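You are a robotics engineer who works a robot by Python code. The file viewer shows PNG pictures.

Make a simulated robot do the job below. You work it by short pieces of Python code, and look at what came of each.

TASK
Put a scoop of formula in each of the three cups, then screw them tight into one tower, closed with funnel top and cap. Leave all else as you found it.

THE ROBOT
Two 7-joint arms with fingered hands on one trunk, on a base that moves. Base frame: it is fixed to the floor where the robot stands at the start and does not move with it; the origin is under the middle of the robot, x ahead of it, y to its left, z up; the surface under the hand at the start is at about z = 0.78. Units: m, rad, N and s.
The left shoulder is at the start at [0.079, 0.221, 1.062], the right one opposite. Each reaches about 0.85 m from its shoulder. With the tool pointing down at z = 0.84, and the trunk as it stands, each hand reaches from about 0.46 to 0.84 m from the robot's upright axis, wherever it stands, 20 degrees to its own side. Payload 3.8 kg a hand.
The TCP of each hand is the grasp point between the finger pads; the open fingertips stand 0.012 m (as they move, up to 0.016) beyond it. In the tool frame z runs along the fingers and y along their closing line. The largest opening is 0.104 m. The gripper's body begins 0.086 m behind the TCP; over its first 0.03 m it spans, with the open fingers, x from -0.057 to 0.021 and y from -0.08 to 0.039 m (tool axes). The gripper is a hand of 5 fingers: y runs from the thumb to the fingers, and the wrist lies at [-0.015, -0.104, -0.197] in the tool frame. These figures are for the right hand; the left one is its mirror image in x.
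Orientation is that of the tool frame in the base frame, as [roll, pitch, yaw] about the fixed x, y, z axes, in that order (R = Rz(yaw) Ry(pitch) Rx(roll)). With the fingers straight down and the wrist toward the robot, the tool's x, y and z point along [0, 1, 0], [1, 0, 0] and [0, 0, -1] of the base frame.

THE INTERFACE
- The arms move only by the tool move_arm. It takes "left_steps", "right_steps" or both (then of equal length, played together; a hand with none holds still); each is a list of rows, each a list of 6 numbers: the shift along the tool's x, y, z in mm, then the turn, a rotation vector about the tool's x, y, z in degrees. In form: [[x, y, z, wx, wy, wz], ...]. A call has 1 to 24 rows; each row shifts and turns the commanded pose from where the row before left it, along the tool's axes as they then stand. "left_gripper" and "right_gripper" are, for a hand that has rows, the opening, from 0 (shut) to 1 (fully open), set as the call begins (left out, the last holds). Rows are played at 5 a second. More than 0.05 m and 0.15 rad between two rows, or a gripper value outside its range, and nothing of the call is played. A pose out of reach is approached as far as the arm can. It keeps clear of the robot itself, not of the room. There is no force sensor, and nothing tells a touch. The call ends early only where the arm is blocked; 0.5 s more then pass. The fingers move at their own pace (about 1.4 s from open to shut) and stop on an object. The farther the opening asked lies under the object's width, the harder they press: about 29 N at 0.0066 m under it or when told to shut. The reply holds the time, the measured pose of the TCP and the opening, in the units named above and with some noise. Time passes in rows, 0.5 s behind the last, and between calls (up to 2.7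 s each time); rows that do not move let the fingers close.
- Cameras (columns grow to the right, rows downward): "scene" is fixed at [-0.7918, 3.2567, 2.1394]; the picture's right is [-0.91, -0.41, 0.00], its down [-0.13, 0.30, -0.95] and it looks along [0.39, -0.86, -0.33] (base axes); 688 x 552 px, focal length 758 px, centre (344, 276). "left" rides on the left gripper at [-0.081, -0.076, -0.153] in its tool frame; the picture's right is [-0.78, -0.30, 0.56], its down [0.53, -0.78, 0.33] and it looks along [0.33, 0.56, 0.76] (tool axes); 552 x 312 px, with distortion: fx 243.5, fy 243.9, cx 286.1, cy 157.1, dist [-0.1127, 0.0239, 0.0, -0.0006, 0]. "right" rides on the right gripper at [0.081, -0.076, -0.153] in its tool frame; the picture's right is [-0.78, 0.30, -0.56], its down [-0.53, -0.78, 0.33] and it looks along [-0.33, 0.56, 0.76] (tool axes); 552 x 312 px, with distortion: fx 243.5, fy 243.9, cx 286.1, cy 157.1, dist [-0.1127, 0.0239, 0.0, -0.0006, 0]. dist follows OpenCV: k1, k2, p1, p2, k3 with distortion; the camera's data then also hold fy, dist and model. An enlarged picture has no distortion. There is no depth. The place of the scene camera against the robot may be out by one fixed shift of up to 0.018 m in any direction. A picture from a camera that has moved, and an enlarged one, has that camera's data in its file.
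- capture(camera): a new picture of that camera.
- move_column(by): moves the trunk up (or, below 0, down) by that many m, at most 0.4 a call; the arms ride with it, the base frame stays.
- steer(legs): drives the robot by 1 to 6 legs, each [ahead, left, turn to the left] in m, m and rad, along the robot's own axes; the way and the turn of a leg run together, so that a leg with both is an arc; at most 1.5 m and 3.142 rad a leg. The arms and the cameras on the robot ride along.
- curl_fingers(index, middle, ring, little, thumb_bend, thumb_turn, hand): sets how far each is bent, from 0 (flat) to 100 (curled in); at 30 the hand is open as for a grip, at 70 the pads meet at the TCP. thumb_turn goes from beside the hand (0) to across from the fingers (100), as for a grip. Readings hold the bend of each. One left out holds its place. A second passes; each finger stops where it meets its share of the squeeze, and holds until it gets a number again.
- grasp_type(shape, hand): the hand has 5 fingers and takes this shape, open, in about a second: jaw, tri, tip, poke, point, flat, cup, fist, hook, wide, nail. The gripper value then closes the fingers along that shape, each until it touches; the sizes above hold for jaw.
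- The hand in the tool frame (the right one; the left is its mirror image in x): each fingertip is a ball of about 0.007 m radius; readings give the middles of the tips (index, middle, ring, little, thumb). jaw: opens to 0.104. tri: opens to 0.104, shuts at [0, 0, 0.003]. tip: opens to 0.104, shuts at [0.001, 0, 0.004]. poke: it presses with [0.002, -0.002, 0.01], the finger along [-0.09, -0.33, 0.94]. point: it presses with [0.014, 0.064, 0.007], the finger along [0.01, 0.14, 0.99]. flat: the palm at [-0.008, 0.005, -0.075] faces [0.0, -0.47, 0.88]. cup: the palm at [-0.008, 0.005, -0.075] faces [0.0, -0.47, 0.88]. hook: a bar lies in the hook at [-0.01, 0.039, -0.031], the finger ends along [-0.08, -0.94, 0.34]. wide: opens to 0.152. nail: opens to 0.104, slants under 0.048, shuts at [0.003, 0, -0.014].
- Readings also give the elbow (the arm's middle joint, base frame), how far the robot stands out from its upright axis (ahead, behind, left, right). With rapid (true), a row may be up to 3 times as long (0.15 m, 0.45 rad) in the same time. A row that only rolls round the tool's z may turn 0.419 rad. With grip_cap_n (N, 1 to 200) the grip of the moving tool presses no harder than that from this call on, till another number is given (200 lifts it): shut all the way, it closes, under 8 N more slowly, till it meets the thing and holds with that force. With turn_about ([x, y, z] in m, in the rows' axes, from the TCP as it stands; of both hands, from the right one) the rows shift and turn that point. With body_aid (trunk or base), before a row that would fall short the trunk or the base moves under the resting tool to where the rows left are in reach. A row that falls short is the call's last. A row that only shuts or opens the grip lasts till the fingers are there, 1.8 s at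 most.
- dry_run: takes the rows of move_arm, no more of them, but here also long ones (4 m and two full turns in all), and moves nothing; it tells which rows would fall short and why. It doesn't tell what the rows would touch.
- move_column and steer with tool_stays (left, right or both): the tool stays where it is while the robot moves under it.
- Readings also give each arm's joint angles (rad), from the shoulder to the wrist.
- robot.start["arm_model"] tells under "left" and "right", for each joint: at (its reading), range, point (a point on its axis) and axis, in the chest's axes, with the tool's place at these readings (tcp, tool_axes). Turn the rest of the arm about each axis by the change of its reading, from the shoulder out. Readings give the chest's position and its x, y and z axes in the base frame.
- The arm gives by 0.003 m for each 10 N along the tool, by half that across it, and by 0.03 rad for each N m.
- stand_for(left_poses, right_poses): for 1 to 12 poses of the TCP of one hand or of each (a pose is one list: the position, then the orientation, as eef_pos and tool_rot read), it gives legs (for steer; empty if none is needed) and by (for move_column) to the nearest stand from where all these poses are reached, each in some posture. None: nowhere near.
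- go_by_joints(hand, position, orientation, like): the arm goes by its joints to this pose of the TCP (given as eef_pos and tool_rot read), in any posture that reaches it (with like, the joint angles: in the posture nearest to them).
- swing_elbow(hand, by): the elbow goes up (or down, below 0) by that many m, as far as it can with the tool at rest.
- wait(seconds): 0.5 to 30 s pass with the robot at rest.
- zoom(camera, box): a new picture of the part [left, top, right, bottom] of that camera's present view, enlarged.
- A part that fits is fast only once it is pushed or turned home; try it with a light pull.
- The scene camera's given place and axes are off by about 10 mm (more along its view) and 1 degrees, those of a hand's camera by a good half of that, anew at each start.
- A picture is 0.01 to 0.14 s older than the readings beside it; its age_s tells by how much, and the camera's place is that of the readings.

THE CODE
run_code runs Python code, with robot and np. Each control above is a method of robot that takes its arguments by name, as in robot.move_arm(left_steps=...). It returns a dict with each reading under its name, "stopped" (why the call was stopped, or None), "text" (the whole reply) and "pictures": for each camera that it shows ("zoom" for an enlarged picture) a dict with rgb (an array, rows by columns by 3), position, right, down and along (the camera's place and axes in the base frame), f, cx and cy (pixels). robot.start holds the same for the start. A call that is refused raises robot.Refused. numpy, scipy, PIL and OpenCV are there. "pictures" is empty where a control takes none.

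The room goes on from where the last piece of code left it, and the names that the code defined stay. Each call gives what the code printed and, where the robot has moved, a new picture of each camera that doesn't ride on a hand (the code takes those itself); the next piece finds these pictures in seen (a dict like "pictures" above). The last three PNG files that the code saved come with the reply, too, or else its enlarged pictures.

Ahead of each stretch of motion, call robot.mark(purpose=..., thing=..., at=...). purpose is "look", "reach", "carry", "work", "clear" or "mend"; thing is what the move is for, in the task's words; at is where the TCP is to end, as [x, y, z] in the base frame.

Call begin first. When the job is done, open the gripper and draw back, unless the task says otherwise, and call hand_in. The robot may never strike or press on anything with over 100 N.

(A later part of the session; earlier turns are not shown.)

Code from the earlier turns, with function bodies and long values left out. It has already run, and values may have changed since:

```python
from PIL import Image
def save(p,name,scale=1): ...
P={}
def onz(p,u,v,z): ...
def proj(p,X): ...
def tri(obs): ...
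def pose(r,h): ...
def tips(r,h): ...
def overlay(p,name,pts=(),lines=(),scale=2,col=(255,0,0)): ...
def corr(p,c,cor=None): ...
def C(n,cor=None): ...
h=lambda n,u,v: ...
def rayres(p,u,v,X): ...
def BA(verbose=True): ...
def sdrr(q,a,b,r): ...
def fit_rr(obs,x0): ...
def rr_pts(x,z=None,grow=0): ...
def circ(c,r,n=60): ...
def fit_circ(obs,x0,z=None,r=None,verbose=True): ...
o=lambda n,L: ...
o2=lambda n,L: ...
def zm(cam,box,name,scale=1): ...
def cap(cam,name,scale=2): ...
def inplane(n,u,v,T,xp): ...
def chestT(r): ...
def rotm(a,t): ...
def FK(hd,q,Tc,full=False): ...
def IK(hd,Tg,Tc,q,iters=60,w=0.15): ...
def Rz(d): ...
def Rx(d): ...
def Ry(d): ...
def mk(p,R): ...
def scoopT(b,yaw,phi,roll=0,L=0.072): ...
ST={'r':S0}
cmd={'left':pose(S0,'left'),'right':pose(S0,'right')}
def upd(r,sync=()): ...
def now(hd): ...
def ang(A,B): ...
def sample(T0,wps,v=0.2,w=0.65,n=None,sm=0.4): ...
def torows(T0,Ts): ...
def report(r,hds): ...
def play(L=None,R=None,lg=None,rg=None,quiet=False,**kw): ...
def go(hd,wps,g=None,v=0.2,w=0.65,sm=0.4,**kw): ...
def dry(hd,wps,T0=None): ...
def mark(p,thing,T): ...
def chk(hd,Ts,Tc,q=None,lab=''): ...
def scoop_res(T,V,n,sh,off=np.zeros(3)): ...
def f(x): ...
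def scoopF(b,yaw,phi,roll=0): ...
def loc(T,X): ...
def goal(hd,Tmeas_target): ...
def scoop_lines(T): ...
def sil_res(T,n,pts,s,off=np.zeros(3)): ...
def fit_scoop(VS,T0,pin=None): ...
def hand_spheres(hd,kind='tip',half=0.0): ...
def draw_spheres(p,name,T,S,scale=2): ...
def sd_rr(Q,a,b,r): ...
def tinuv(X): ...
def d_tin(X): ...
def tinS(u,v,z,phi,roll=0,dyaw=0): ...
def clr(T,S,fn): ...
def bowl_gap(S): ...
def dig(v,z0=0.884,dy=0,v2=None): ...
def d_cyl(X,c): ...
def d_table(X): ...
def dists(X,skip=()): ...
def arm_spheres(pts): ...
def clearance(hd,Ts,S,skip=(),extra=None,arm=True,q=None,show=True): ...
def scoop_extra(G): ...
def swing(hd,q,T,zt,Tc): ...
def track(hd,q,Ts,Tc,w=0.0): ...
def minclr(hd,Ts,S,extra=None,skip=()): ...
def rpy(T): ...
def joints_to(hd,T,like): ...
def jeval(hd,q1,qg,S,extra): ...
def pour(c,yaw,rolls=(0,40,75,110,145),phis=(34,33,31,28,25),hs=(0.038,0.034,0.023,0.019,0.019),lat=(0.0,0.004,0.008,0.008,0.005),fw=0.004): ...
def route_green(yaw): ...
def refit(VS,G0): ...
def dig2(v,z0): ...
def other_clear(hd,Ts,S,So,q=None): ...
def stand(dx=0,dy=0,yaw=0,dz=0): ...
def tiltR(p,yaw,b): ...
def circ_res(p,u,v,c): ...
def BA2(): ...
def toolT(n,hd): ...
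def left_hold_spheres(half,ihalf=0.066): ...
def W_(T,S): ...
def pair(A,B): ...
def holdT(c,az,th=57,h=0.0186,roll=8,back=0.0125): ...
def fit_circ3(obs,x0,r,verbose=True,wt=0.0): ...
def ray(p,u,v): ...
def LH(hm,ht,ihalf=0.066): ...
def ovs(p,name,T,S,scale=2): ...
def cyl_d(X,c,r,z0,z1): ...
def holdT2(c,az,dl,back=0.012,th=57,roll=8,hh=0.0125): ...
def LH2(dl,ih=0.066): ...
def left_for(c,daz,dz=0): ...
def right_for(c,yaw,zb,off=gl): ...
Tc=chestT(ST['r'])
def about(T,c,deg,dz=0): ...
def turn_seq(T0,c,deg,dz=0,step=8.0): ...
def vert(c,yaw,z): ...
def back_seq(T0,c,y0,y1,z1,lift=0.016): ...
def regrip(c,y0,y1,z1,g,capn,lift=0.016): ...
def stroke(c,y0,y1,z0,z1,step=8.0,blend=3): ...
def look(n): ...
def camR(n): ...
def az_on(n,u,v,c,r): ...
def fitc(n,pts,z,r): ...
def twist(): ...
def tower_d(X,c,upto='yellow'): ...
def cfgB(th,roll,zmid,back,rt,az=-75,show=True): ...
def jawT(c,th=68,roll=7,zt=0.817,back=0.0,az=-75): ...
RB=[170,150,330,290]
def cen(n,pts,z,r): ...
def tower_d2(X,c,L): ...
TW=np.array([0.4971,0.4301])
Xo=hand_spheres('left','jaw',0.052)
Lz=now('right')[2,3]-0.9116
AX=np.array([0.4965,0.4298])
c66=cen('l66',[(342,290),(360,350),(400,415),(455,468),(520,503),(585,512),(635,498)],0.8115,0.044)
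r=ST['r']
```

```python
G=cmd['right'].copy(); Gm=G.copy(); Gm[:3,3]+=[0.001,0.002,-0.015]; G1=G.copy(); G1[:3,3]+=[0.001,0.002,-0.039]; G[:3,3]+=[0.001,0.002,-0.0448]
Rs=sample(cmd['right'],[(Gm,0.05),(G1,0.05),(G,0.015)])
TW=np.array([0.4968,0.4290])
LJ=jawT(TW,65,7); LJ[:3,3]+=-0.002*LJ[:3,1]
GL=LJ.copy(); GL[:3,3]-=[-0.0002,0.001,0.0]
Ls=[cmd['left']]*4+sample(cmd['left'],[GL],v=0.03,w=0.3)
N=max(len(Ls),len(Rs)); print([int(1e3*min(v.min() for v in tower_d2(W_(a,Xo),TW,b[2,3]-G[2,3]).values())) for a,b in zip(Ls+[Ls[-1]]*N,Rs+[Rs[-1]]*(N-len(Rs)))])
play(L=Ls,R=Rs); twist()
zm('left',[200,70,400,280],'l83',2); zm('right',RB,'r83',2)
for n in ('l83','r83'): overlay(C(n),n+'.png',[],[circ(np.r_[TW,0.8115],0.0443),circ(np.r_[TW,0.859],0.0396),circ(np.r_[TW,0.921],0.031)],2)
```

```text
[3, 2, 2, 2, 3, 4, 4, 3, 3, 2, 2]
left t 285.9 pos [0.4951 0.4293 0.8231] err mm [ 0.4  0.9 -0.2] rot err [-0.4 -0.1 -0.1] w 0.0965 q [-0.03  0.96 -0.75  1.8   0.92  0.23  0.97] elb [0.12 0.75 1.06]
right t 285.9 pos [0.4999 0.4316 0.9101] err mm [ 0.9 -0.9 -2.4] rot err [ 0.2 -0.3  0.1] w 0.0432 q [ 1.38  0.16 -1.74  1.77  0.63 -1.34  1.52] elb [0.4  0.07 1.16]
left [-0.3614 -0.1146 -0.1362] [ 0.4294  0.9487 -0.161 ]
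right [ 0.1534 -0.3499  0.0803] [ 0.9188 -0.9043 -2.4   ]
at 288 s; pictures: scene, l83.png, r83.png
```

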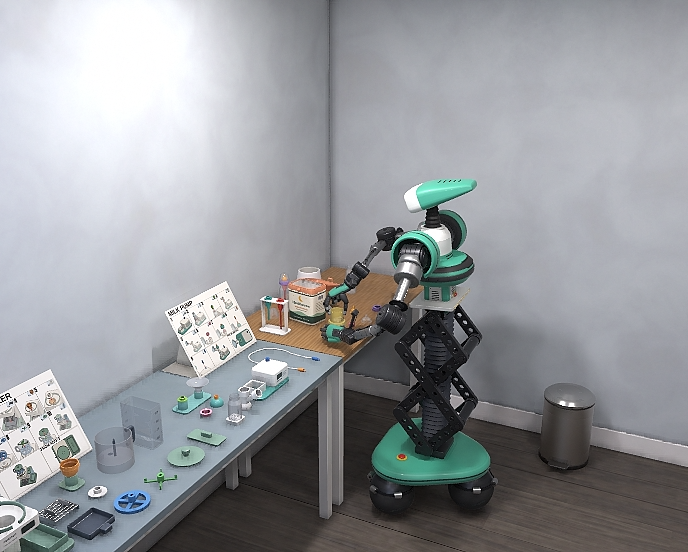

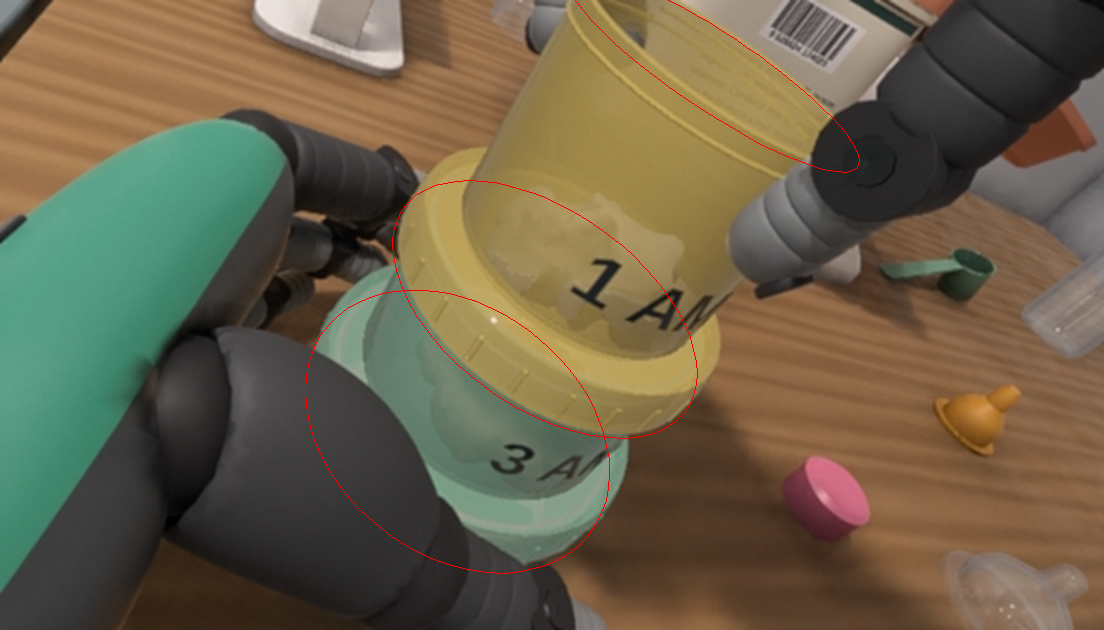

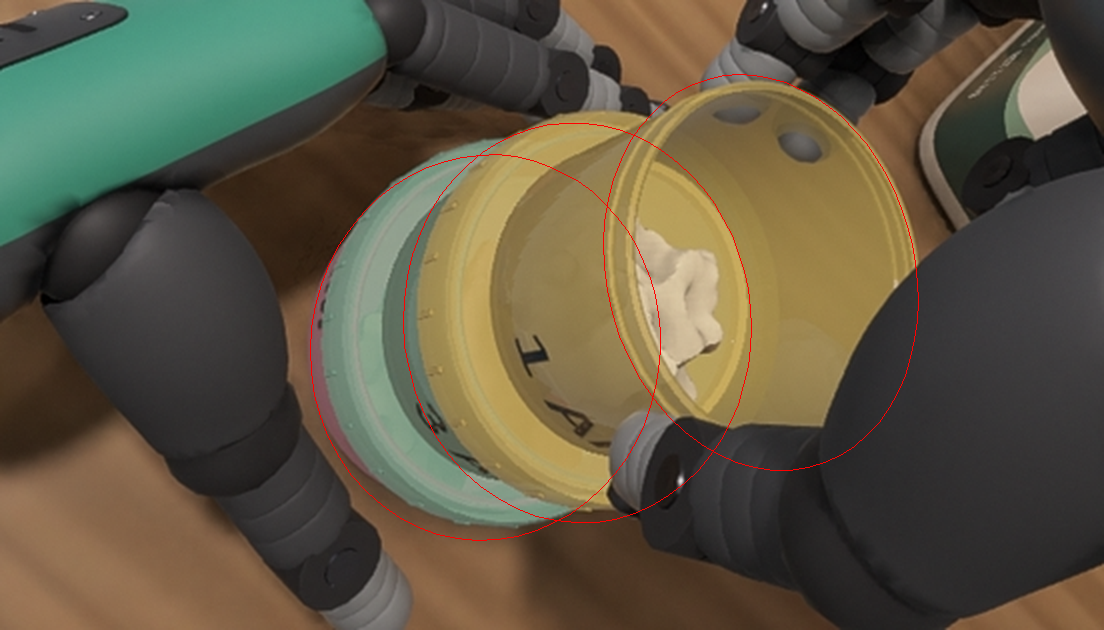

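```python
TW=np.array([0.4982,0.4280]); FN=np.array([0.700,0.124])
def tl(c,z,yaw,b=40): return tiltR([c[0],c[1],z],yaw,b)
F=tl(FN,0.823,-14); F0=F.copy(); F0[:3,3]-=0.045*F[:3,2]
c0=cmd['right'][:2,3]
Rs=[cmd['right']]*2+sample(cmd['right'],[(vert(c0,15,0.945),0.08),(tl([0.52,0.25],0.96,5,15),0.2),(tl([0.60,0.07],0.90,-10,36),0.2),(F0,0.15)])
q0=np.array(ST['r']['right_joint angles'])
Q=track('right',q0,Rs,Tc); print(len(Rs),Q[:,:7].min(0).round(2),Q[:,:7].max(0).round(2),Q[:,-1].max(),Q[-1].round(2))
St=hand_spheres('right','tri',0.04); Sp=hand_spheres('right','tip',0.022)
clearance('right',Rs[5:],St,skip=('pink','green','yellow','yellow_sk'))
Ra=sample(F0,[(F,0.05)]); qF=track('right',Q[-1,:7],Ra,Tc)[-1,:7]
clearance('right',[F0],hand_spheres('right','tip',0.052),skip=('yellow','yellow_sk'),q=Q[-1,:7])
clearance('right',Ra,Sp,skip=('funnel','yellow','yellow_sk'),q=Q[-1,:7])
def funS(b=40):
    pts=[[0.027*np.cos(a),0.027*np.sin(a),-0.036,0.008] for a in np.linspace(0,2*np.pi,16,endpoint=False)]
    T=tl([0,0],0,0,b); A=np.array(pts); return np.c_[A[:,:3]@T[:3,:3],A[:,3]]
for y1 in (70,90,110):
    Rc=sample(F,[(tl(FN,0.835,-14),0.05),(tl([0.63,0.10],0.875,-8),0.12),(tl([0.55,0.17],0.95,y1*0.4),0.2),(tl(TW-[0,0.04],0.985,y1-5),0.2),(tl(TW,0.972,y1),0.1)])
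    Q=track('right',qF,Rc+[tl(TW,0.957,y) for y in np.arange(y1,-41,-5)],Tc); print(y1,len(Rc),Q[:,:7].min(0).round(2),Q[:,:7].max(0).round(2),Q[:,-1].max()); print(Q[len(Rc)::6].round(2))
    clearance('right',Rc,np.r_[hand_spheres('right','tip',0.008),funS()],skip=('funnel','yellow','yellow_sk','pink','table'),q=qF)
XL=W_(now('left'),hand_spheres('left','jaw',0.04)); print([pair(W_(tl(TW,0.957,y),hand_spheres('right','tip',0.02)),XL) for y in (110,70,30,0,-30)])
```

```text
20 [ 1.22  0.15 -1.74  1.4   0.64 -1.38  1.38] [ 1.42  1.25 -1.64  2.2   1.01 -0.17  1.54] 1.0764554210955955e-06 [ 1.24  0.92 -1.74  1.4   1.01 -0.17  1.38  1.16  0.  ]
119:tin/h15 97:tin/h15 82:tin/h15 68:tin/h15 54:tin/h14 33:tin/h14 10:tin/h14 -9:tin/h12 -4:tin/h0 20:tin/h0 26:tin/h0 22:tin/h0 19:tin/h3 17:tin/h5 17:tin/h6 | margin 0.32 err 0.000
22:tin/h50 | margin 0.83 err 0.000
22:tin/h51 21:tin/h51 18:tin/h53 17:tin/h54 15:tin/h55 14:tin/h57 13:tin/h57 | margin 0.83 err 0.000
70 20 [ 1.11  0.06 -2.57  1.26  0.21 -1.66  0.92] [ 2.12  1.08 -1.62  2.06  1.54  0.8   2.92] 0.15465338403292356
[[ 1.84  0.06 -2.39  1.26  0.21  0.79  2.21  1.28  0.  ]
 [ 1.9   0.29 -2.32  1.72  0.37  0.13  2.27  1.3   0.  ]
 [ 1.71  0.42 -2.09  2.    0.35 -0.61  2.42  1.25  0.  ]
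 [ 1.57  0.27 -1.97  2.05  0.36 -1.29  2.74  1.21  0.  ]]
12:tin/h57 11:tin/h55 12:tin/h54 17:tin/h51 18:tin/h5 13:tin/h3 0:tin/h2 -11:tin/h2 -8:tin/h5 11:tin/h26 16:tin/h37 23:tin/h37 32:tin/h36 39:tin/h34 51:tin/h65 67:tin/h65 82:tin/h65 90:tin/h67 93:tin/h68 93:tin/h69 | margin 0.55 err 0.000
90 22 [ 1.11 -0.12 -2.57  0.83  0.06 -1.64  1.21] [ 2.04  1.08 -1.62  2.06  1.34  1.24  2.97] 0.12896535456845407
[[ 1.69 -0.12 -2.35  0.83  0.06  1.24  2.14  1.24  0.  ]
 [ 1.86  0.16 -2.35  1.43  0.2   0.57  2.28  1.29  0.  ]
 [ 1.87  0.35 -2.26  1.83  0.33 -0.11  2.37  1.29  0.  ]
 [ 1.71  0.37 -2.09  2.04  0.33 -0.84  2.59  1.25  0.  ]
 [ 1.58  0.16 -1.97  2.01  0.44 -1.47  2.88  1.22  0.  ]]
12:tin/h57 11:tin/h55 12:tin/h54 17:tin/h51 18:tin/h5 14:tin/h3 2:tin/h2 -9:tin/h2 -13:tin/h5 -3:tin/h5 8:tin/h26 11:tin/h37 17:tin/h37 24:tin/h36 32:tin/h34 40:tin/h65 55:tin/h65 74:tin/h66 86:tin/h68 88:tin/h69 89:tin/h69 90:tin/h70 | margin 0.43 err 0.000
110 24 [ 1.11 -0.37 -2.57  0.28 -0.05 -1.63  1.14] [ 2.    1.07 -1.62  2.06  1.28  1.69  2.99] 0.11733357154784635
[[ 1.52 -0.33 -2.38  0.35 -0.05  1.67  1.99  1.19  0.03]
 [ 1.76 -0.   -2.33  1.06  0.08  1.01  2.21  1.26  0.  ]
 [ 1.88  0.24 -2.33  1.58  0.21  0.35  2.34  1.3   0.  ]
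 [ 1.83  0.38 -2.21  1.93  0.31 -0.35  2.45  1.28  0.  ]
 [ 1.69  0.3  -2.07  2.06  0.35 -1.05  2.72  1.25  0.  ]
 [ 1.55  0.06 -1.95  1.94  0.52 -1.63  2.99  1.21  0.  ]]
12:tin/h57 11:tin/h55 12:tin/h53 17:tin/h7 18:tin/h5 13:tin/h3 2:tin/h2 -9:tin/h2 -14:tin/h3 -9:tin/h5 1:tin/h26 5:tin/h37 9:tin/h37 14:tin/h37 20:tin/h36 27:tin/h35 36:tin/h65 50:tin/h65 65:tin/h66 78:tin/h69 87:tin/h69 94:tin/h69 98:tin/h70 100:tin/h70 | margin 0.13 err 0.019
['80(0,60)', '78(0,60)', '85(0,60)', '93(45,59)', '85(45,60)']
at 288 s; pictures: none, as the robot has not moved
```

```python
Sp=hand_spheres('right','tip',0.022); SK=('funnel','yellow','yellow_sk','pink','table')
res=[]
for b in (25,30,35,40,50):
  for yw in (-45,-35,-25,-14,0,15,30):
    F=tl(FN,0.823,yw,b); F0=F.copy(); F0[:3,3]-=0.04*F[:3,2]; Fu=tl(FN+[-0.01,-0.01],0.838,yw,b)
    Rs=sample(cmd['right'],[(vert(c0,15,0.945),0.08),(tl([0.50,0.22],0.955,yw*0.5+7,b*0.5),0.2),(tl([0.56,0.04],0.90,yw,b),0.2),(tl([0.64,0.05],0.875,yw,b),0.2),(F0,0.15),(F,0.05)])
    Q=track('right',q0,Rs,Tc)
    m=minclr('right',[F0,F,Fu],Sp,skip=SK)
    print(b,yw,'clr %d'%(m*1e3),'path %d'%(1e3*minclr('right',Rs[5:],Sp,skip=SK)),Q[-1,:7].round(2),'q6max %.2f q2max %.2f err %.3f'%(Q[:,5].max(),Q[:,1].max(),Q[:,-1].max()))
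```

```text
25 -45 clr -23 path -23 [ 1.17  0.66 -1.65  1.43  0.4  -0.98  2.2 ] q6max -0.98 q2max 1.23 err 0.000
25 -35 clr -18 path -18 [ 1.18  0.71 -1.67  1.43  0.43 -0.82  2.05] q6max -0.82 q2max 1.29 err 0.000
25 -25 clr -12 path -12 [ 1.19  0.75 -1.68  1.41  0.52 -0.65  1.85] q6max -0.65 q2max 1.33 err 0.000
25 -14 clr -7 path -7 [ 1.22  0.76 -1.7   1.35  0.73 -0.47  1.52] q6max -0.47 q2max 1.36 err 0.000
25 0 clr -13 path -13 [ 1.28  0.74 -1.78  1.23  1.39 -0.31  0.75] q6max -0.31 q2max 1.36 err 0.000
25 15 clr -13 path -18 [ 1.22  0.68 -1.66  1.03  2.08 -0.47 -0.19] q6max -0.45 q2max 1.32 err 0.000
25 30 clr -18 path -24 [ 1.2   0.53 -1.59  0.71  2.33 -0.77 -0.68] q6max -0.54 q2max 1.27 err 0.000
30 -45 clr -15 path -18 [ 1.14  0.7  -1.65  1.46  0.32 -0.92  2.3 ] q6max -0.92 q2max 1.27 err 0.000
30 -35 clr -12 path -12 [ 1.15  0.75 -1.65  1.45  0.35 -0.74  2.15] q6max -0.74 q2max 1.33 err 0.000
30 -25 clr -5 path -5 [ 1.16  0.78 -1.66  1.41  0.46 -0.56  1.93] q6max -0.56 q2max 1.37 err 0.000
30 -14 clr 0 path 0 [ 1.19  0.78 -1.69  1.34  0.74 -0.37  1.54] q6max -0.37 q2max 1.38 err 0.000
30 0 clr -6 path -6 [ 1.24  0.75 -1.75  1.19  1.71 -0.26  0.46] q6max -0.26 q2max 1.37 err 0.000
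30 15 clr -11 path -14 [ 1.18  0.66 -1.61  0.95  2.26 -0.53 -0.35] q6max -0.43 q2max 1.33 err 0.000
30 30 clr -13 path -18 [ 1.18  0.45 -1.55  0.52  2.43 -0.89 -0.78] q6max -0.53 q2max 1.27 err 0.000
35 -45 clr -11 path -11 [ 1.11  0.73 -1.64  1.48  0.21 -0.85  2.41] q6max -0.85 q2max 1.31 err 0.000
35 -35 clr -5 path -5 [ 1.11  0.77 -1.64  1.46  0.25 -0.66  2.26] q6max -0.66 q2max 1.36 err 0.000
35 -25 clr 1 path 1 [ 1.12  0.8  -1.64  1.41  0.37 -0.46  2.03] q6max -0.46 q2max 1.39 err 0.000
35 -14 clr 6 path 6 [ 1.17  0.8  -1.69  1.32  0.76 -0.26  1.55] q6max -0.26 q2max 1.40 err 0.000
35 0 clr 0 path 0 [ 1.17  0.75 -1.67  1.14  2.04 -0.27  0.12] q6max -0.26 q2max 1.38 err 0.000
35 15 clr -7 path -7 [ 1.14  0.63 -1.56  0.86  2.42 -0.6  -0.49] q6max -0.41 q2max 1.32 err 0.000
35 30 clr -9 path -16 [ 1.17  0.33 -1.51  0.26  2.51 -1.05 -0.86] q6max -0.52 q2max 1.26 err 0.006
40 -45 clr -4 path -5 [ 1.07  0.75 -1.63  1.49  0.1  -0.8   2.54] q6max -0.80 q2max 1.34 err 0.000
40 -35 clr 2 path 2 [ 1.07  0.8  -1.62  1.46  0.13 -0.59  2.39] q6max -0.59 q2max 1.39 err 0.000
40 -25 clr 8 path 8 [ 1.08  0.82 -1.61  1.4   0.26 -0.38  2.16] q6max -0.37 q2max 1.41 err 0.000
40 -14 clr 13 path 13 [ 1.15  0.81 -1.7   1.29  0.79 -0.15  1.57] q6max -0.14 q2max 1.41 err 0.000
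40 0 clr 7 path 7 [ 1.1   0.75 -1.58  1.09  2.32 -0.31 -0.16] q6max -0.24 q2max 1.39 err 0.000
40 15 clr 0 path -1 [ 1.11  0.59 -1.52  0.74  2.54 -0.69 -0.59] q6max -0.40 q2max 1.32 err 0.000
40 30 clr -12 path -9 [ 1.15  0.38 -1.49  0.33  2.56 -1.07 -0.84] q6max -0.52 q2max 1.25 err 0.023
50 -45 clr 8 path 9 [ 0.99  0.78 -1.6   1.48 -0.18 -0.7   2.83] q6max -0.70 q2max 1.37 err 0.000
50 -35 clr 15 path 16 [ 0.98  0.82 -1.57  1.43 -0.21 -0.46  2.75] q6max -0.45 q2max 1.41 err 0.000
50 -25 clr 21 path 22 [ 0.97  0.83 -1.52  1.35 -0.18 -0.22  2.61] q6max -0.20 q2max 1.43 err 0.000
50 -14 clr 27 path 27 [ 1.09  0.8  -1.67  1.21  0.49  0.07  1.94] q6max 0.08 q2max 1.42 err 0.000
50 0 clr 20 path 20 [ 0.99  0.7  -1.43  0.95  2.68 -0.45 -0.51] q6max -0.19 q2max 1.38 err 0.000
50 15 clr 5 path 7 [ 1.08  0.4  -1.44  0.33  2.72 -0.97 -0.74] q6max -0.36 q2max 1.32 err 0.000
50 30 clr -19 path -13 [ 1.13  0.28 -1.46  0.1   2.67 -1.27 -0.86] q6max -0.48 q2max 1.24 err 0.052
at 288 s; pictures: none, as the robot has not moved
```

```python
B=48; YW=-32
F=tl(FN,0.823,YW,B); F0=F.copy(); F0[:3,3]-=0.055*F[:3,2]
Rs=[cmd['right']]*2+sample(cmd['right'],[(vert(c0,14,0.945),0.08),(tl([0.50,0.24],0.955,-8,22),0.22),(tl([0.56,0.07],0.905,-28,44),0.22),(F0,0.18)])
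Q=track('right',q0,Rs,Tc); print(len(Rs),Q[:,:7].min(0).round(2),Q[:,:7].max(0).round(2),Q[:,-1].max(),Q[-1].round(2),F0[:3,3])
clearance('right',Rs[5:],St,skip=('pink','green','yellow','yellow_sk'))
clearance('right',[F0],hand_spheres('right','tip',0.052),skip=('yellow','yellow_sk'),q=Q[-1,:7])
Ra=sample(F0,[(F,0.05)]); qF=track('right',Q[-1,:7],Ra,Tc)[-1,:7]
clearance('right',Ra,Sp,skip=('funnel','yellow','yellow_sk'),q=Q[-1,:7])
def carryF(FN,y1):
    return [(tl(FN+[-0.003,-0.003],0.836,YW,B),0.05),(tl([0.625,0.075],0.875,-28,B),0.12),(tl([0.54,0.13],0.945,-18,B),0.2),(tl(TW-[0,0.05],0.985,y1-3,B),0.2),(tl(TW,0.974,y1,B),0.1)]
for y1 in (10,20):
    Rc=sample(F,carryF(FN,y1))
    Q=track('right',qF,Rc+[tl(TW,0.957,y,B) for y in np.arange(y1,-16,-5)],Tc); print(y1,len(Rc),Q[:,:7].min(0).round(2),Q[:,:7].max(0).round(2),Q[:,-1].max()); print(Q[len(Rc)::2].round(2))
    clearance('right',Rc,np.r_[hand_spheres('right','tip',0.008),funS(B)],skip=('funnel','yellow','yellow_sk','pink','table'),q=qF)
print(dry('right',[(vert(c0,14,0.945),0.08),(tl([0.50,0.24],0.955,-8,22),0.22),(tl([0.56,0.07],0.905,-28,44),0.22),(F0,0.18),F]) )
```

```text
19 [ 1.01  0.15 -1.74  1.6  -0.02 -1.39  1.51] [ 1.41  1.36 -1.54  2.32  0.68 -0.42  2.53] 1.308064215214578e-08 [ 1.01  1.   -1.54  1.6  -0.02 -0.42  2.53  1.14  0.  ] [0.6783 0.0893 0.8598]
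120:tin/h15 101:tin/h15 90:tin/h15 82:tin/h15 67:tin/h14 47:tin/h12 25:tin/h0 24:tin/h0 43:tin/h0 50:tin/h0 40:tin/h46 25:tin/h48 22:tin/h51 21:tin/h51 | margin 0.20 err 0.000
20:tin/h50 | margin 0.49 err 0.000
23:tin/h50 22:tin/h51 20:tin/h53 19:tin/h53 17:tin/h54 16:tin/h55 16:tin/h56 15:tin/h56 | margin 0.49 err 0.000
10 20 [ 0.96  0.47 -1.69  1.43 -0.09 -1.18  2.03] [ 1.3   1.36 -1.51  2.24  0.42 -0.38  2.56] 3.2220222035112955e-08
[[ 1.25  0.6  -1.69  1.99  0.37 -0.6   2.04  1.14  0.  ]
 [ 1.14  0.57 -1.62  2.05  0.2  -0.83  2.19  1.12  0.  ]
 [ 1.07  0.51 -1.59  2.08  0.08 -1.06  2.31  1.1   0.  ]]
14:tin/h56 13:tin/h55 15:tin/h54 21:tin/h53 29:tin/h50 27:oteat/h87 25:oteat/h87 24:tin/h81 19:tin/h80 33:tin/h79 48:tin/h78 63:tin/h78 75:tin/h34 83:tin/h34 91:tin/h34 97:tin/h34 103:tin/h34 105:tin/h34 106:tin/h34 107:tin/h34 | margin 0.27 err 0.000
20 20 [ 0.96  0.47 -1.82  1.43 -0.09 -1.18  1.81] [ 1.46  1.36 -1.51  2.22  0.67 -0.37  2.56] 3.4342547705941633e-08
[[ 1.4   0.59 -1.81  1.9   0.63 -0.37  1.82  1.18  0.  ]
 [ 1.21  0.6  -1.65  1.99  0.39 -0.61  1.99  1.14  0.  ]
 [ 1.1   0.57 -1.58  2.05  0.21 -0.84  2.14  1.11  0.  ]
 [ 1.02  0.51 -1.55  2.08  0.07 -1.07  2.27  1.09  0.  ]]
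14:tin/h56 13:tin/h55 15:tin/h54 21:tin/h53 29:tin/h50 27:oteat/h87 25:oteat/h87 24:tin/h81 19:tin/h80 33:tin/h79 48:tin/h78 64:tin/h78 69:tin/h34 75:tin/h34 82:tin/h34 87:tin/h34 92:tin/h34 94:tin/h34 96:tin/h34 97:tin/h34 | margin 0.29 err 0.000
right dry: every row is in reach
right fingertips at the last pose, as now bent (base frame): [[0.73, 0.115, 0.824], [0.725, 0.104, 0.812], [0.661, 0.071, 0.846], [0.655, 0.061, 0.841], [0.671, 0.144, 0.818]]
{'stopped': None, 'text': 'every row is in reach\nright fingertips at the last pose, as now bent (base frame): [[0.73, 0.115, 0.824], [0.725, 0.104, 0.812], [0.661, 0.071, 0.846], [0.655, 0.061, 0.841], [0.671, 0.144, 0.818]]', 'every row is in reach': '', 'right fingertips at the last pose, as now bent (base frame)': [[0.73, 0.115, 0.824], [0.725, 0.104, 0.812], [0.661, 0.071, 0.846], [0.655, 0.061, 0.841], [0.671, 0.144, 0.818]], 'pictures': {}}
at 290 s; pictures: scene
```

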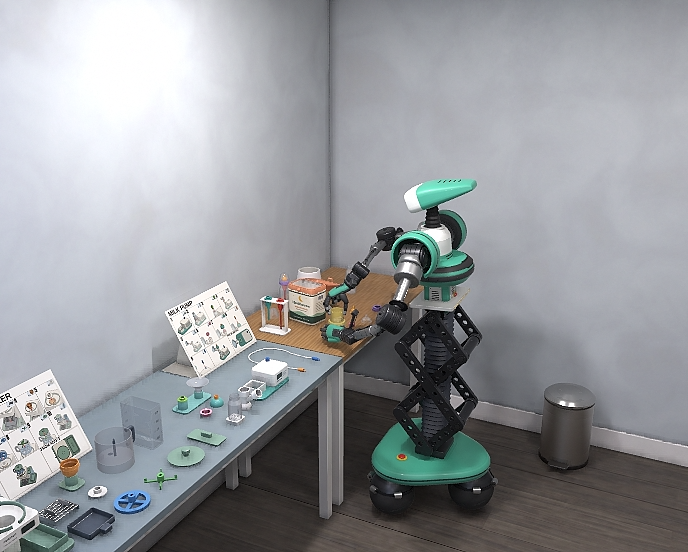

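```python
mark('reach','funnel top',F0)
play(R=Rs,rg=0.80)
r=upd(robot.grasp_type(shape='tip',hand='right'))
zm('right',[170,120,370,290],'r84',2); zm('left',[330,90,480,190],'l84',2); zm('left',[200,50,400,280],'l84b',2)
for n in ('r84','l84'): overlay(C(n),n+'.png',[],[circ(np.r_[FN,0.826],0.011),circ(np.r_[FN,0.78],0.034),circ(np.r_[FN,0.791],0.034)],2)
overlay(C('l84b'),'l84b.png',[],[circ(np.r_[TW,0.8115],0.0443),circ(np.r_[TW,0.859],0.0396),circ(np.r_[TW,0.921],0.031)],2)
```

```text
right t 296.0 pos [0.679  0.0898 0.8564] err mm [ 0.7  0.5 -3.4] rot err [0.3 0.2 0.2] w 0.0824 q [ 1.02  1.   -1.56  1.59 -0.04 -0.4   2.55] elb [ 0.27 -0.14  1.14]
at 300 s; pictures: scene, r84.png, l84.png, l84b.png
```

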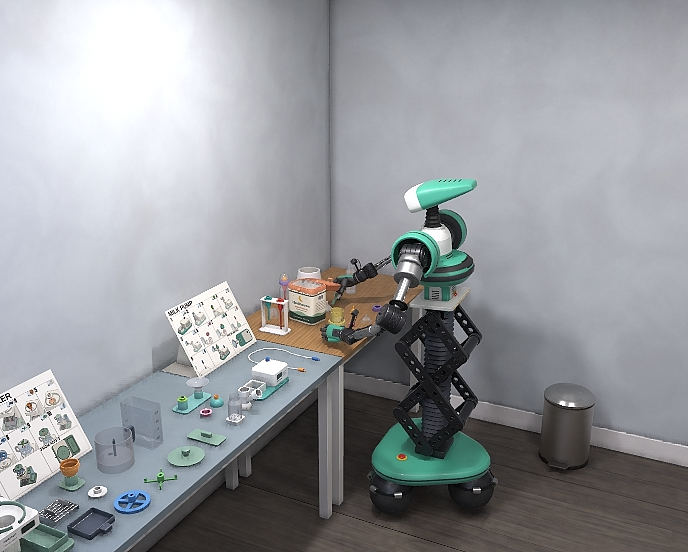

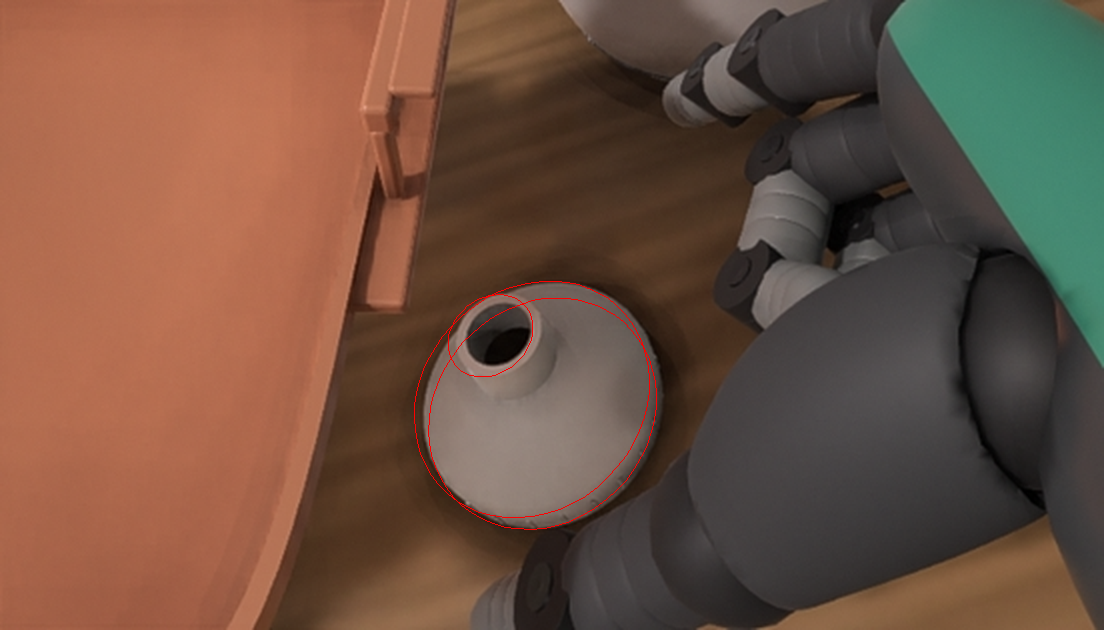

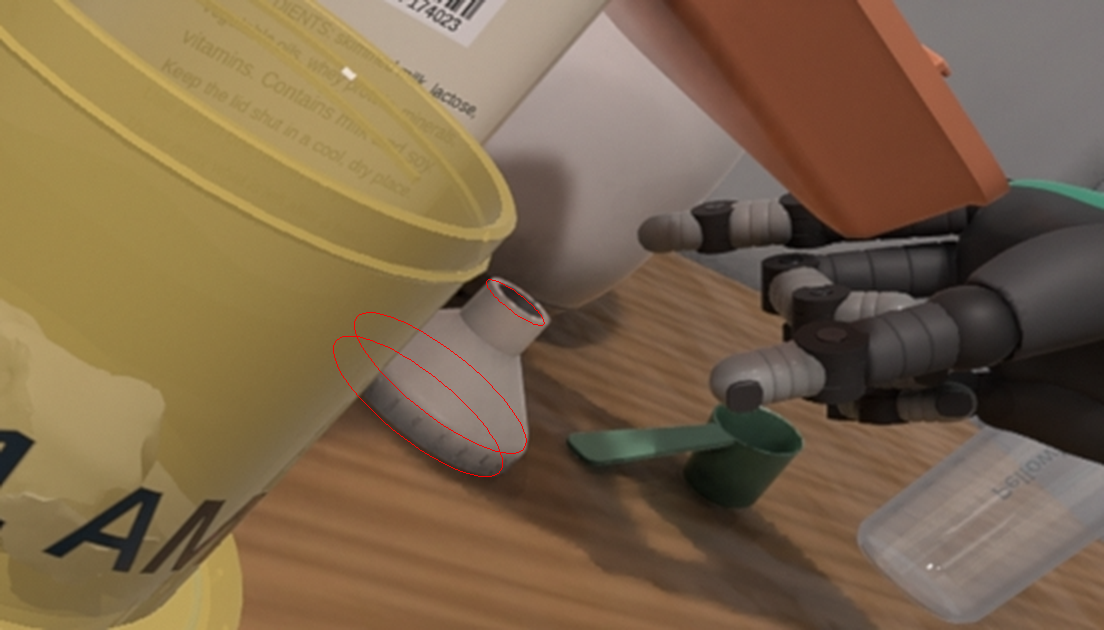

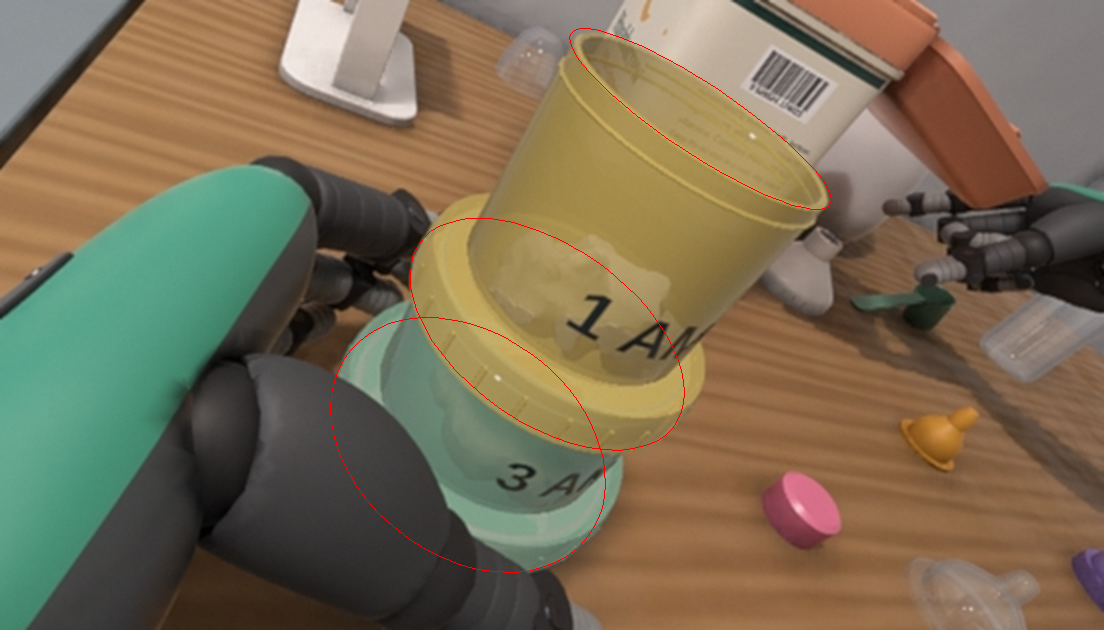

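```python
sp=o2('r84',[(500,294),(527,305),(537,330),(526,360),(495,376),(467,366),(459,340),(470,310)])
xs=fit_circ(sp+o2('l84',[(488,279),(549,324),(520,287),(512,309)]),[0.70,0.124,0.826,0.011])
xs=fit_circ(sp,[0.70,0.124,0.826,0.011],z=0.826)
xk=fit_circ(o2('r84',[(660,385),(652,440),(615,495),(560,526),(505,527),(465,503)]),[0.70,0.124,0.78,0.034],z=0.78,r=0.034)
print(tri([(C('r84'),498/2,335/2),(C('l84'),518/2,301/2)]))
print('latch',tri([(C('r84'),372/2,115/2),(C('s62'),558/2,112/2)]),tri([(C('r84'),372/2,115/2),(C('s62'),503/2,105/2)]))
print('lid corner',tri([(C('l84'),1008/2,185/2),(C('s62'),662/2,192/2)]))
print(W_(F,Sp)[[-1,-2,-3,-4,-5]].round(3)); print(W_(F,Sp)[50:60].round(3))
zm('scene',[300,265,370,320],'s84',2)
```

```text
[0.6995 0.1224 0.8266 0.011 ] [-0.1 -0.8 -0.4  0.4  0.2 -0.6 -1.4 -0.6  1.5 -0.2  5.7  1.1]
[0.6995 0.1222 0.826  0.0106] [ 0.6 -0.4 -0.4  0.3  0.3 -0.1 -0.6  0.3]
[0.6997 0.1229 0.78   0.034 ] [ 0.1 -0.2 -0.1  0.1  0.3 -0.3]
(array([0.6999, 0.1225, 0.8262]), [0.0008, 0.0008])
latch (array([0.6684, 0.1061, 0.9416]), [0.0017, 0.0017]) (array([0.6841, 0.1102, 0.9372]), [0.0093, 0.0093])
lid corner (array([0.6107, 0.1393, 0.9305]), [0.0011, 0.0011])
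[[0.596 0.114 0.996 0.02 ]
 [0.604 0.114 0.986 0.009]
 [0.599 0.102 0.97  0.009]
 [0.594 0.09  0.954 0.009]
 [0.589 0.078 0.938 0.009]]
[[0.661 0.126 0.843 0.01 ]
 [0.656 0.119 0.851 0.011]
 [0.652 0.113 0.859 0.012]
 [0.652 0.113 0.859 0.013]
 [0.649 0.104 0.866 0.015]
 [0.646 0.096 0.874 0.017]
 [0.642 0.088 0.882 0.019]
 [0.689 0.065 0.884 0.015]
 [0.669 0.066 0.888 0.017]
 [0.65  0.067 0.893 0.018]]
at 302 s; pictures: s84.png
```

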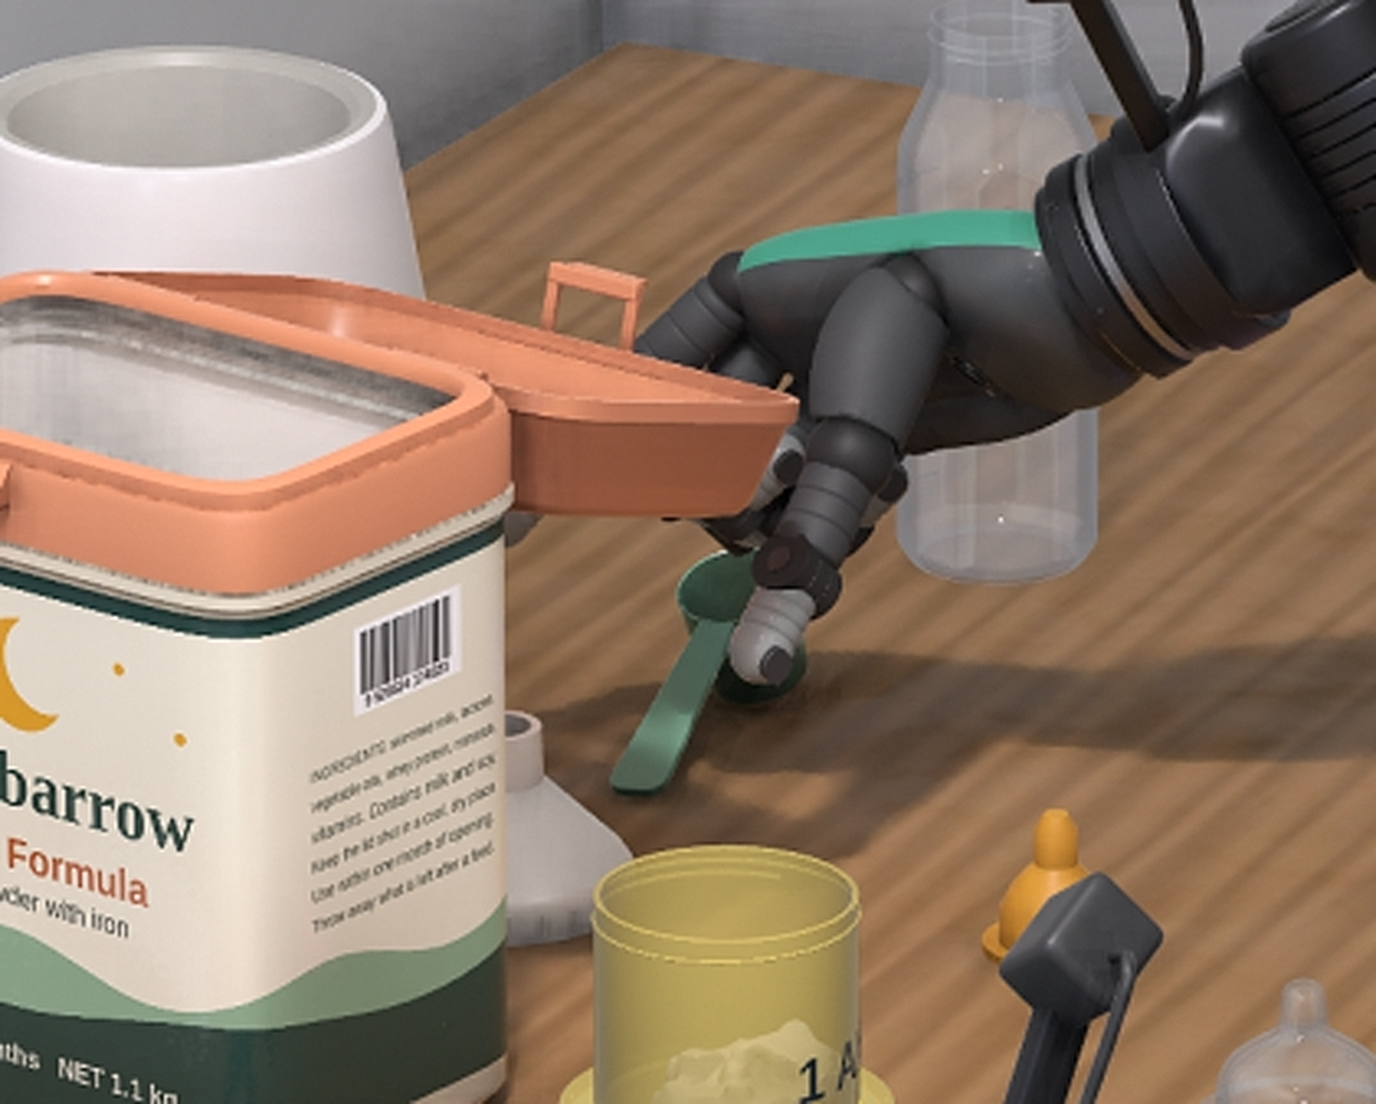

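```python
FN=np.array([0.6997,0.1226]); TW=np.array([0.4978,0.4283])
F=tl(FN,0.8205,YW,B); F[:3,3]-=F[:3,:3]@np.array([0.001,0,0.0035])
G=goal('right',F); mark('reach','funnel top',F)
play(L=[cmd['left']],R=sample(cmd['right'],[G],v=0.05),lg=0.0,rg=0.42)
r=ST['r']; print(now('right')[:3,3]-F[:3,3],np.round(tips(r,'right')[[0,4]],4))
zm('right',[200,160,340,270],'r85',2); zm('left',[370,115,450,170],'l85',2)
```

```text
left t 304.0 pos [0.495  0.4292 0.8231] err mm [ 0.3  0.8 -0.2] rot err [-0.4 -0.1 -0.1] w 0.0722 q [-0.03  0.96 -0.76  1.8   0.92  0.24  0.97] elb [0.12 0.75 1.06]
right t 304.0 pos [0.6978 0.1199 0.8245] err mm [ 0.3  0.4 -0.8] rot err [-0.   0.1  0.3] w 0.0434 q [ 0.96  0.84 -1.51  1.43 -0.1  -0.4   2.57] elb [ 0.29 -0.12  1.11]
[-0.0002  0.0001  0.0024] [[0.7235 0.1074 0.8219]
 [0.6736 0.1366 0.8224]]
at 304 s; pictures: scene, r85.png, l85.png
```

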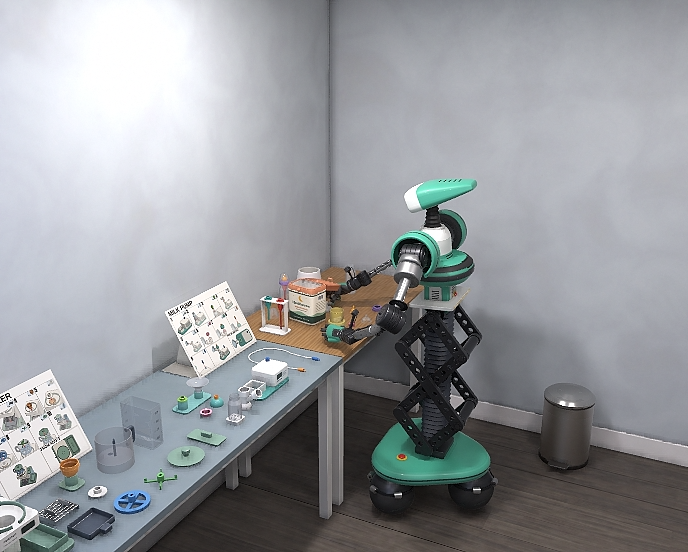

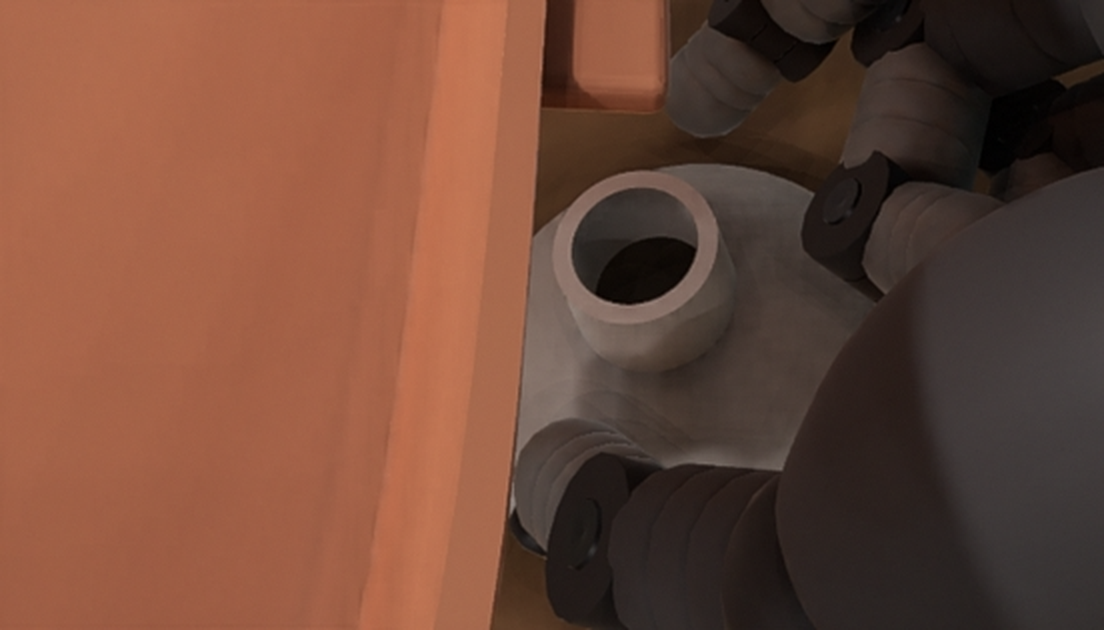

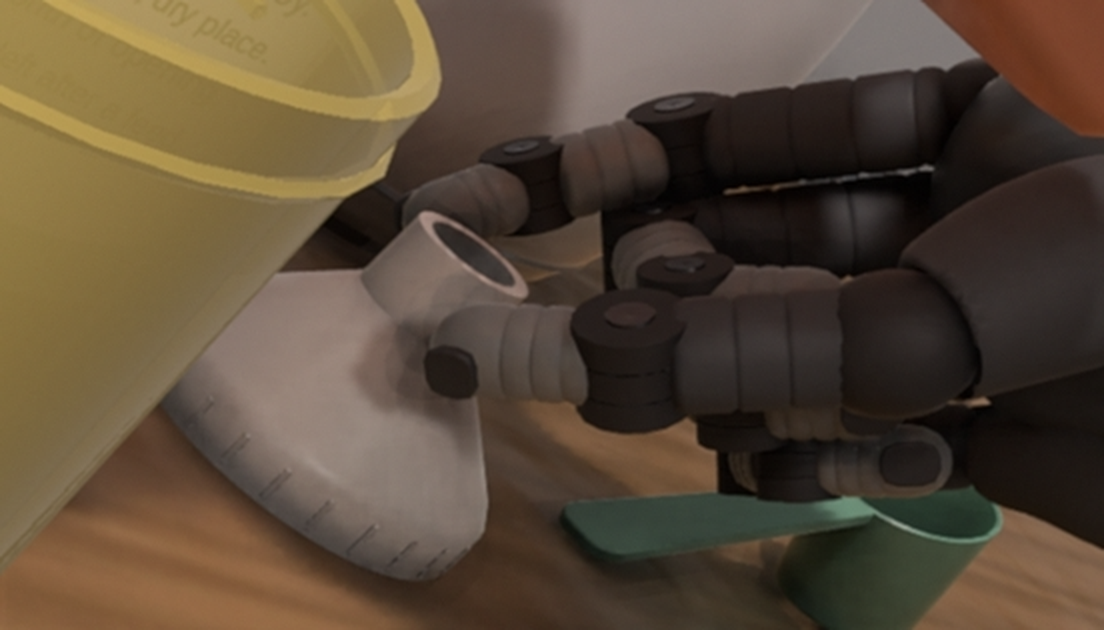

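```python
xs=fit_circ(o2('r85',[(640,170),(695,188),(720,240),(700,295),(635,323),(578,305),(554,252),(577,197)]),[0.70,0.123,0.826,0.011],z=0.8262)
tp=tips(ST['r'],'right'); m=(tp[0]+tp[4])/2; d=np.r_[xs[:2],0.8203]-m; print(d)
G=cmd['right'].copy(); G[:3,3]+=d
play(R=[G,G],rg=0.33,quiet=True)
play(R=[G],rg=0.0,grip_cap_n=12)
r=ST['r']; print(np.round(r['right_fingertips'],4)[[0,4]],np.round(tips(r,'right')[[0,4]],4))
zm('right',[200,160,340,270],'r86',2); zm('left',[370,115,450,170],'l86',2)
```

```text
[0.7    0.1236 0.8262 0.0111] [-0.  -0.3 -0.1  0.4 -0.1 -0.2 -0.1  0.3]
[ 0.0015  0.0016 -0.0019]
right t 306.6 pos [0.6998 0.1221 0.8205] err mm [ 0.8  1.  -2.9] rot err [-0.   0.1  0.3] w 0.0163 q [ 0.96  0.83 -1.51  1.42 -0.11 -0.4   2.57] elb [ 0.29 -0.11  1.1 ]
[[ 0.0009  0.0146  0.0038]
 [-0.0005 -0.0157  0.0032]] [[0.714  0.1173 0.8186]
 [0.6875 0.1321 0.8179]]
at 307 s; pictures: scene, r86.png, l86.png
```

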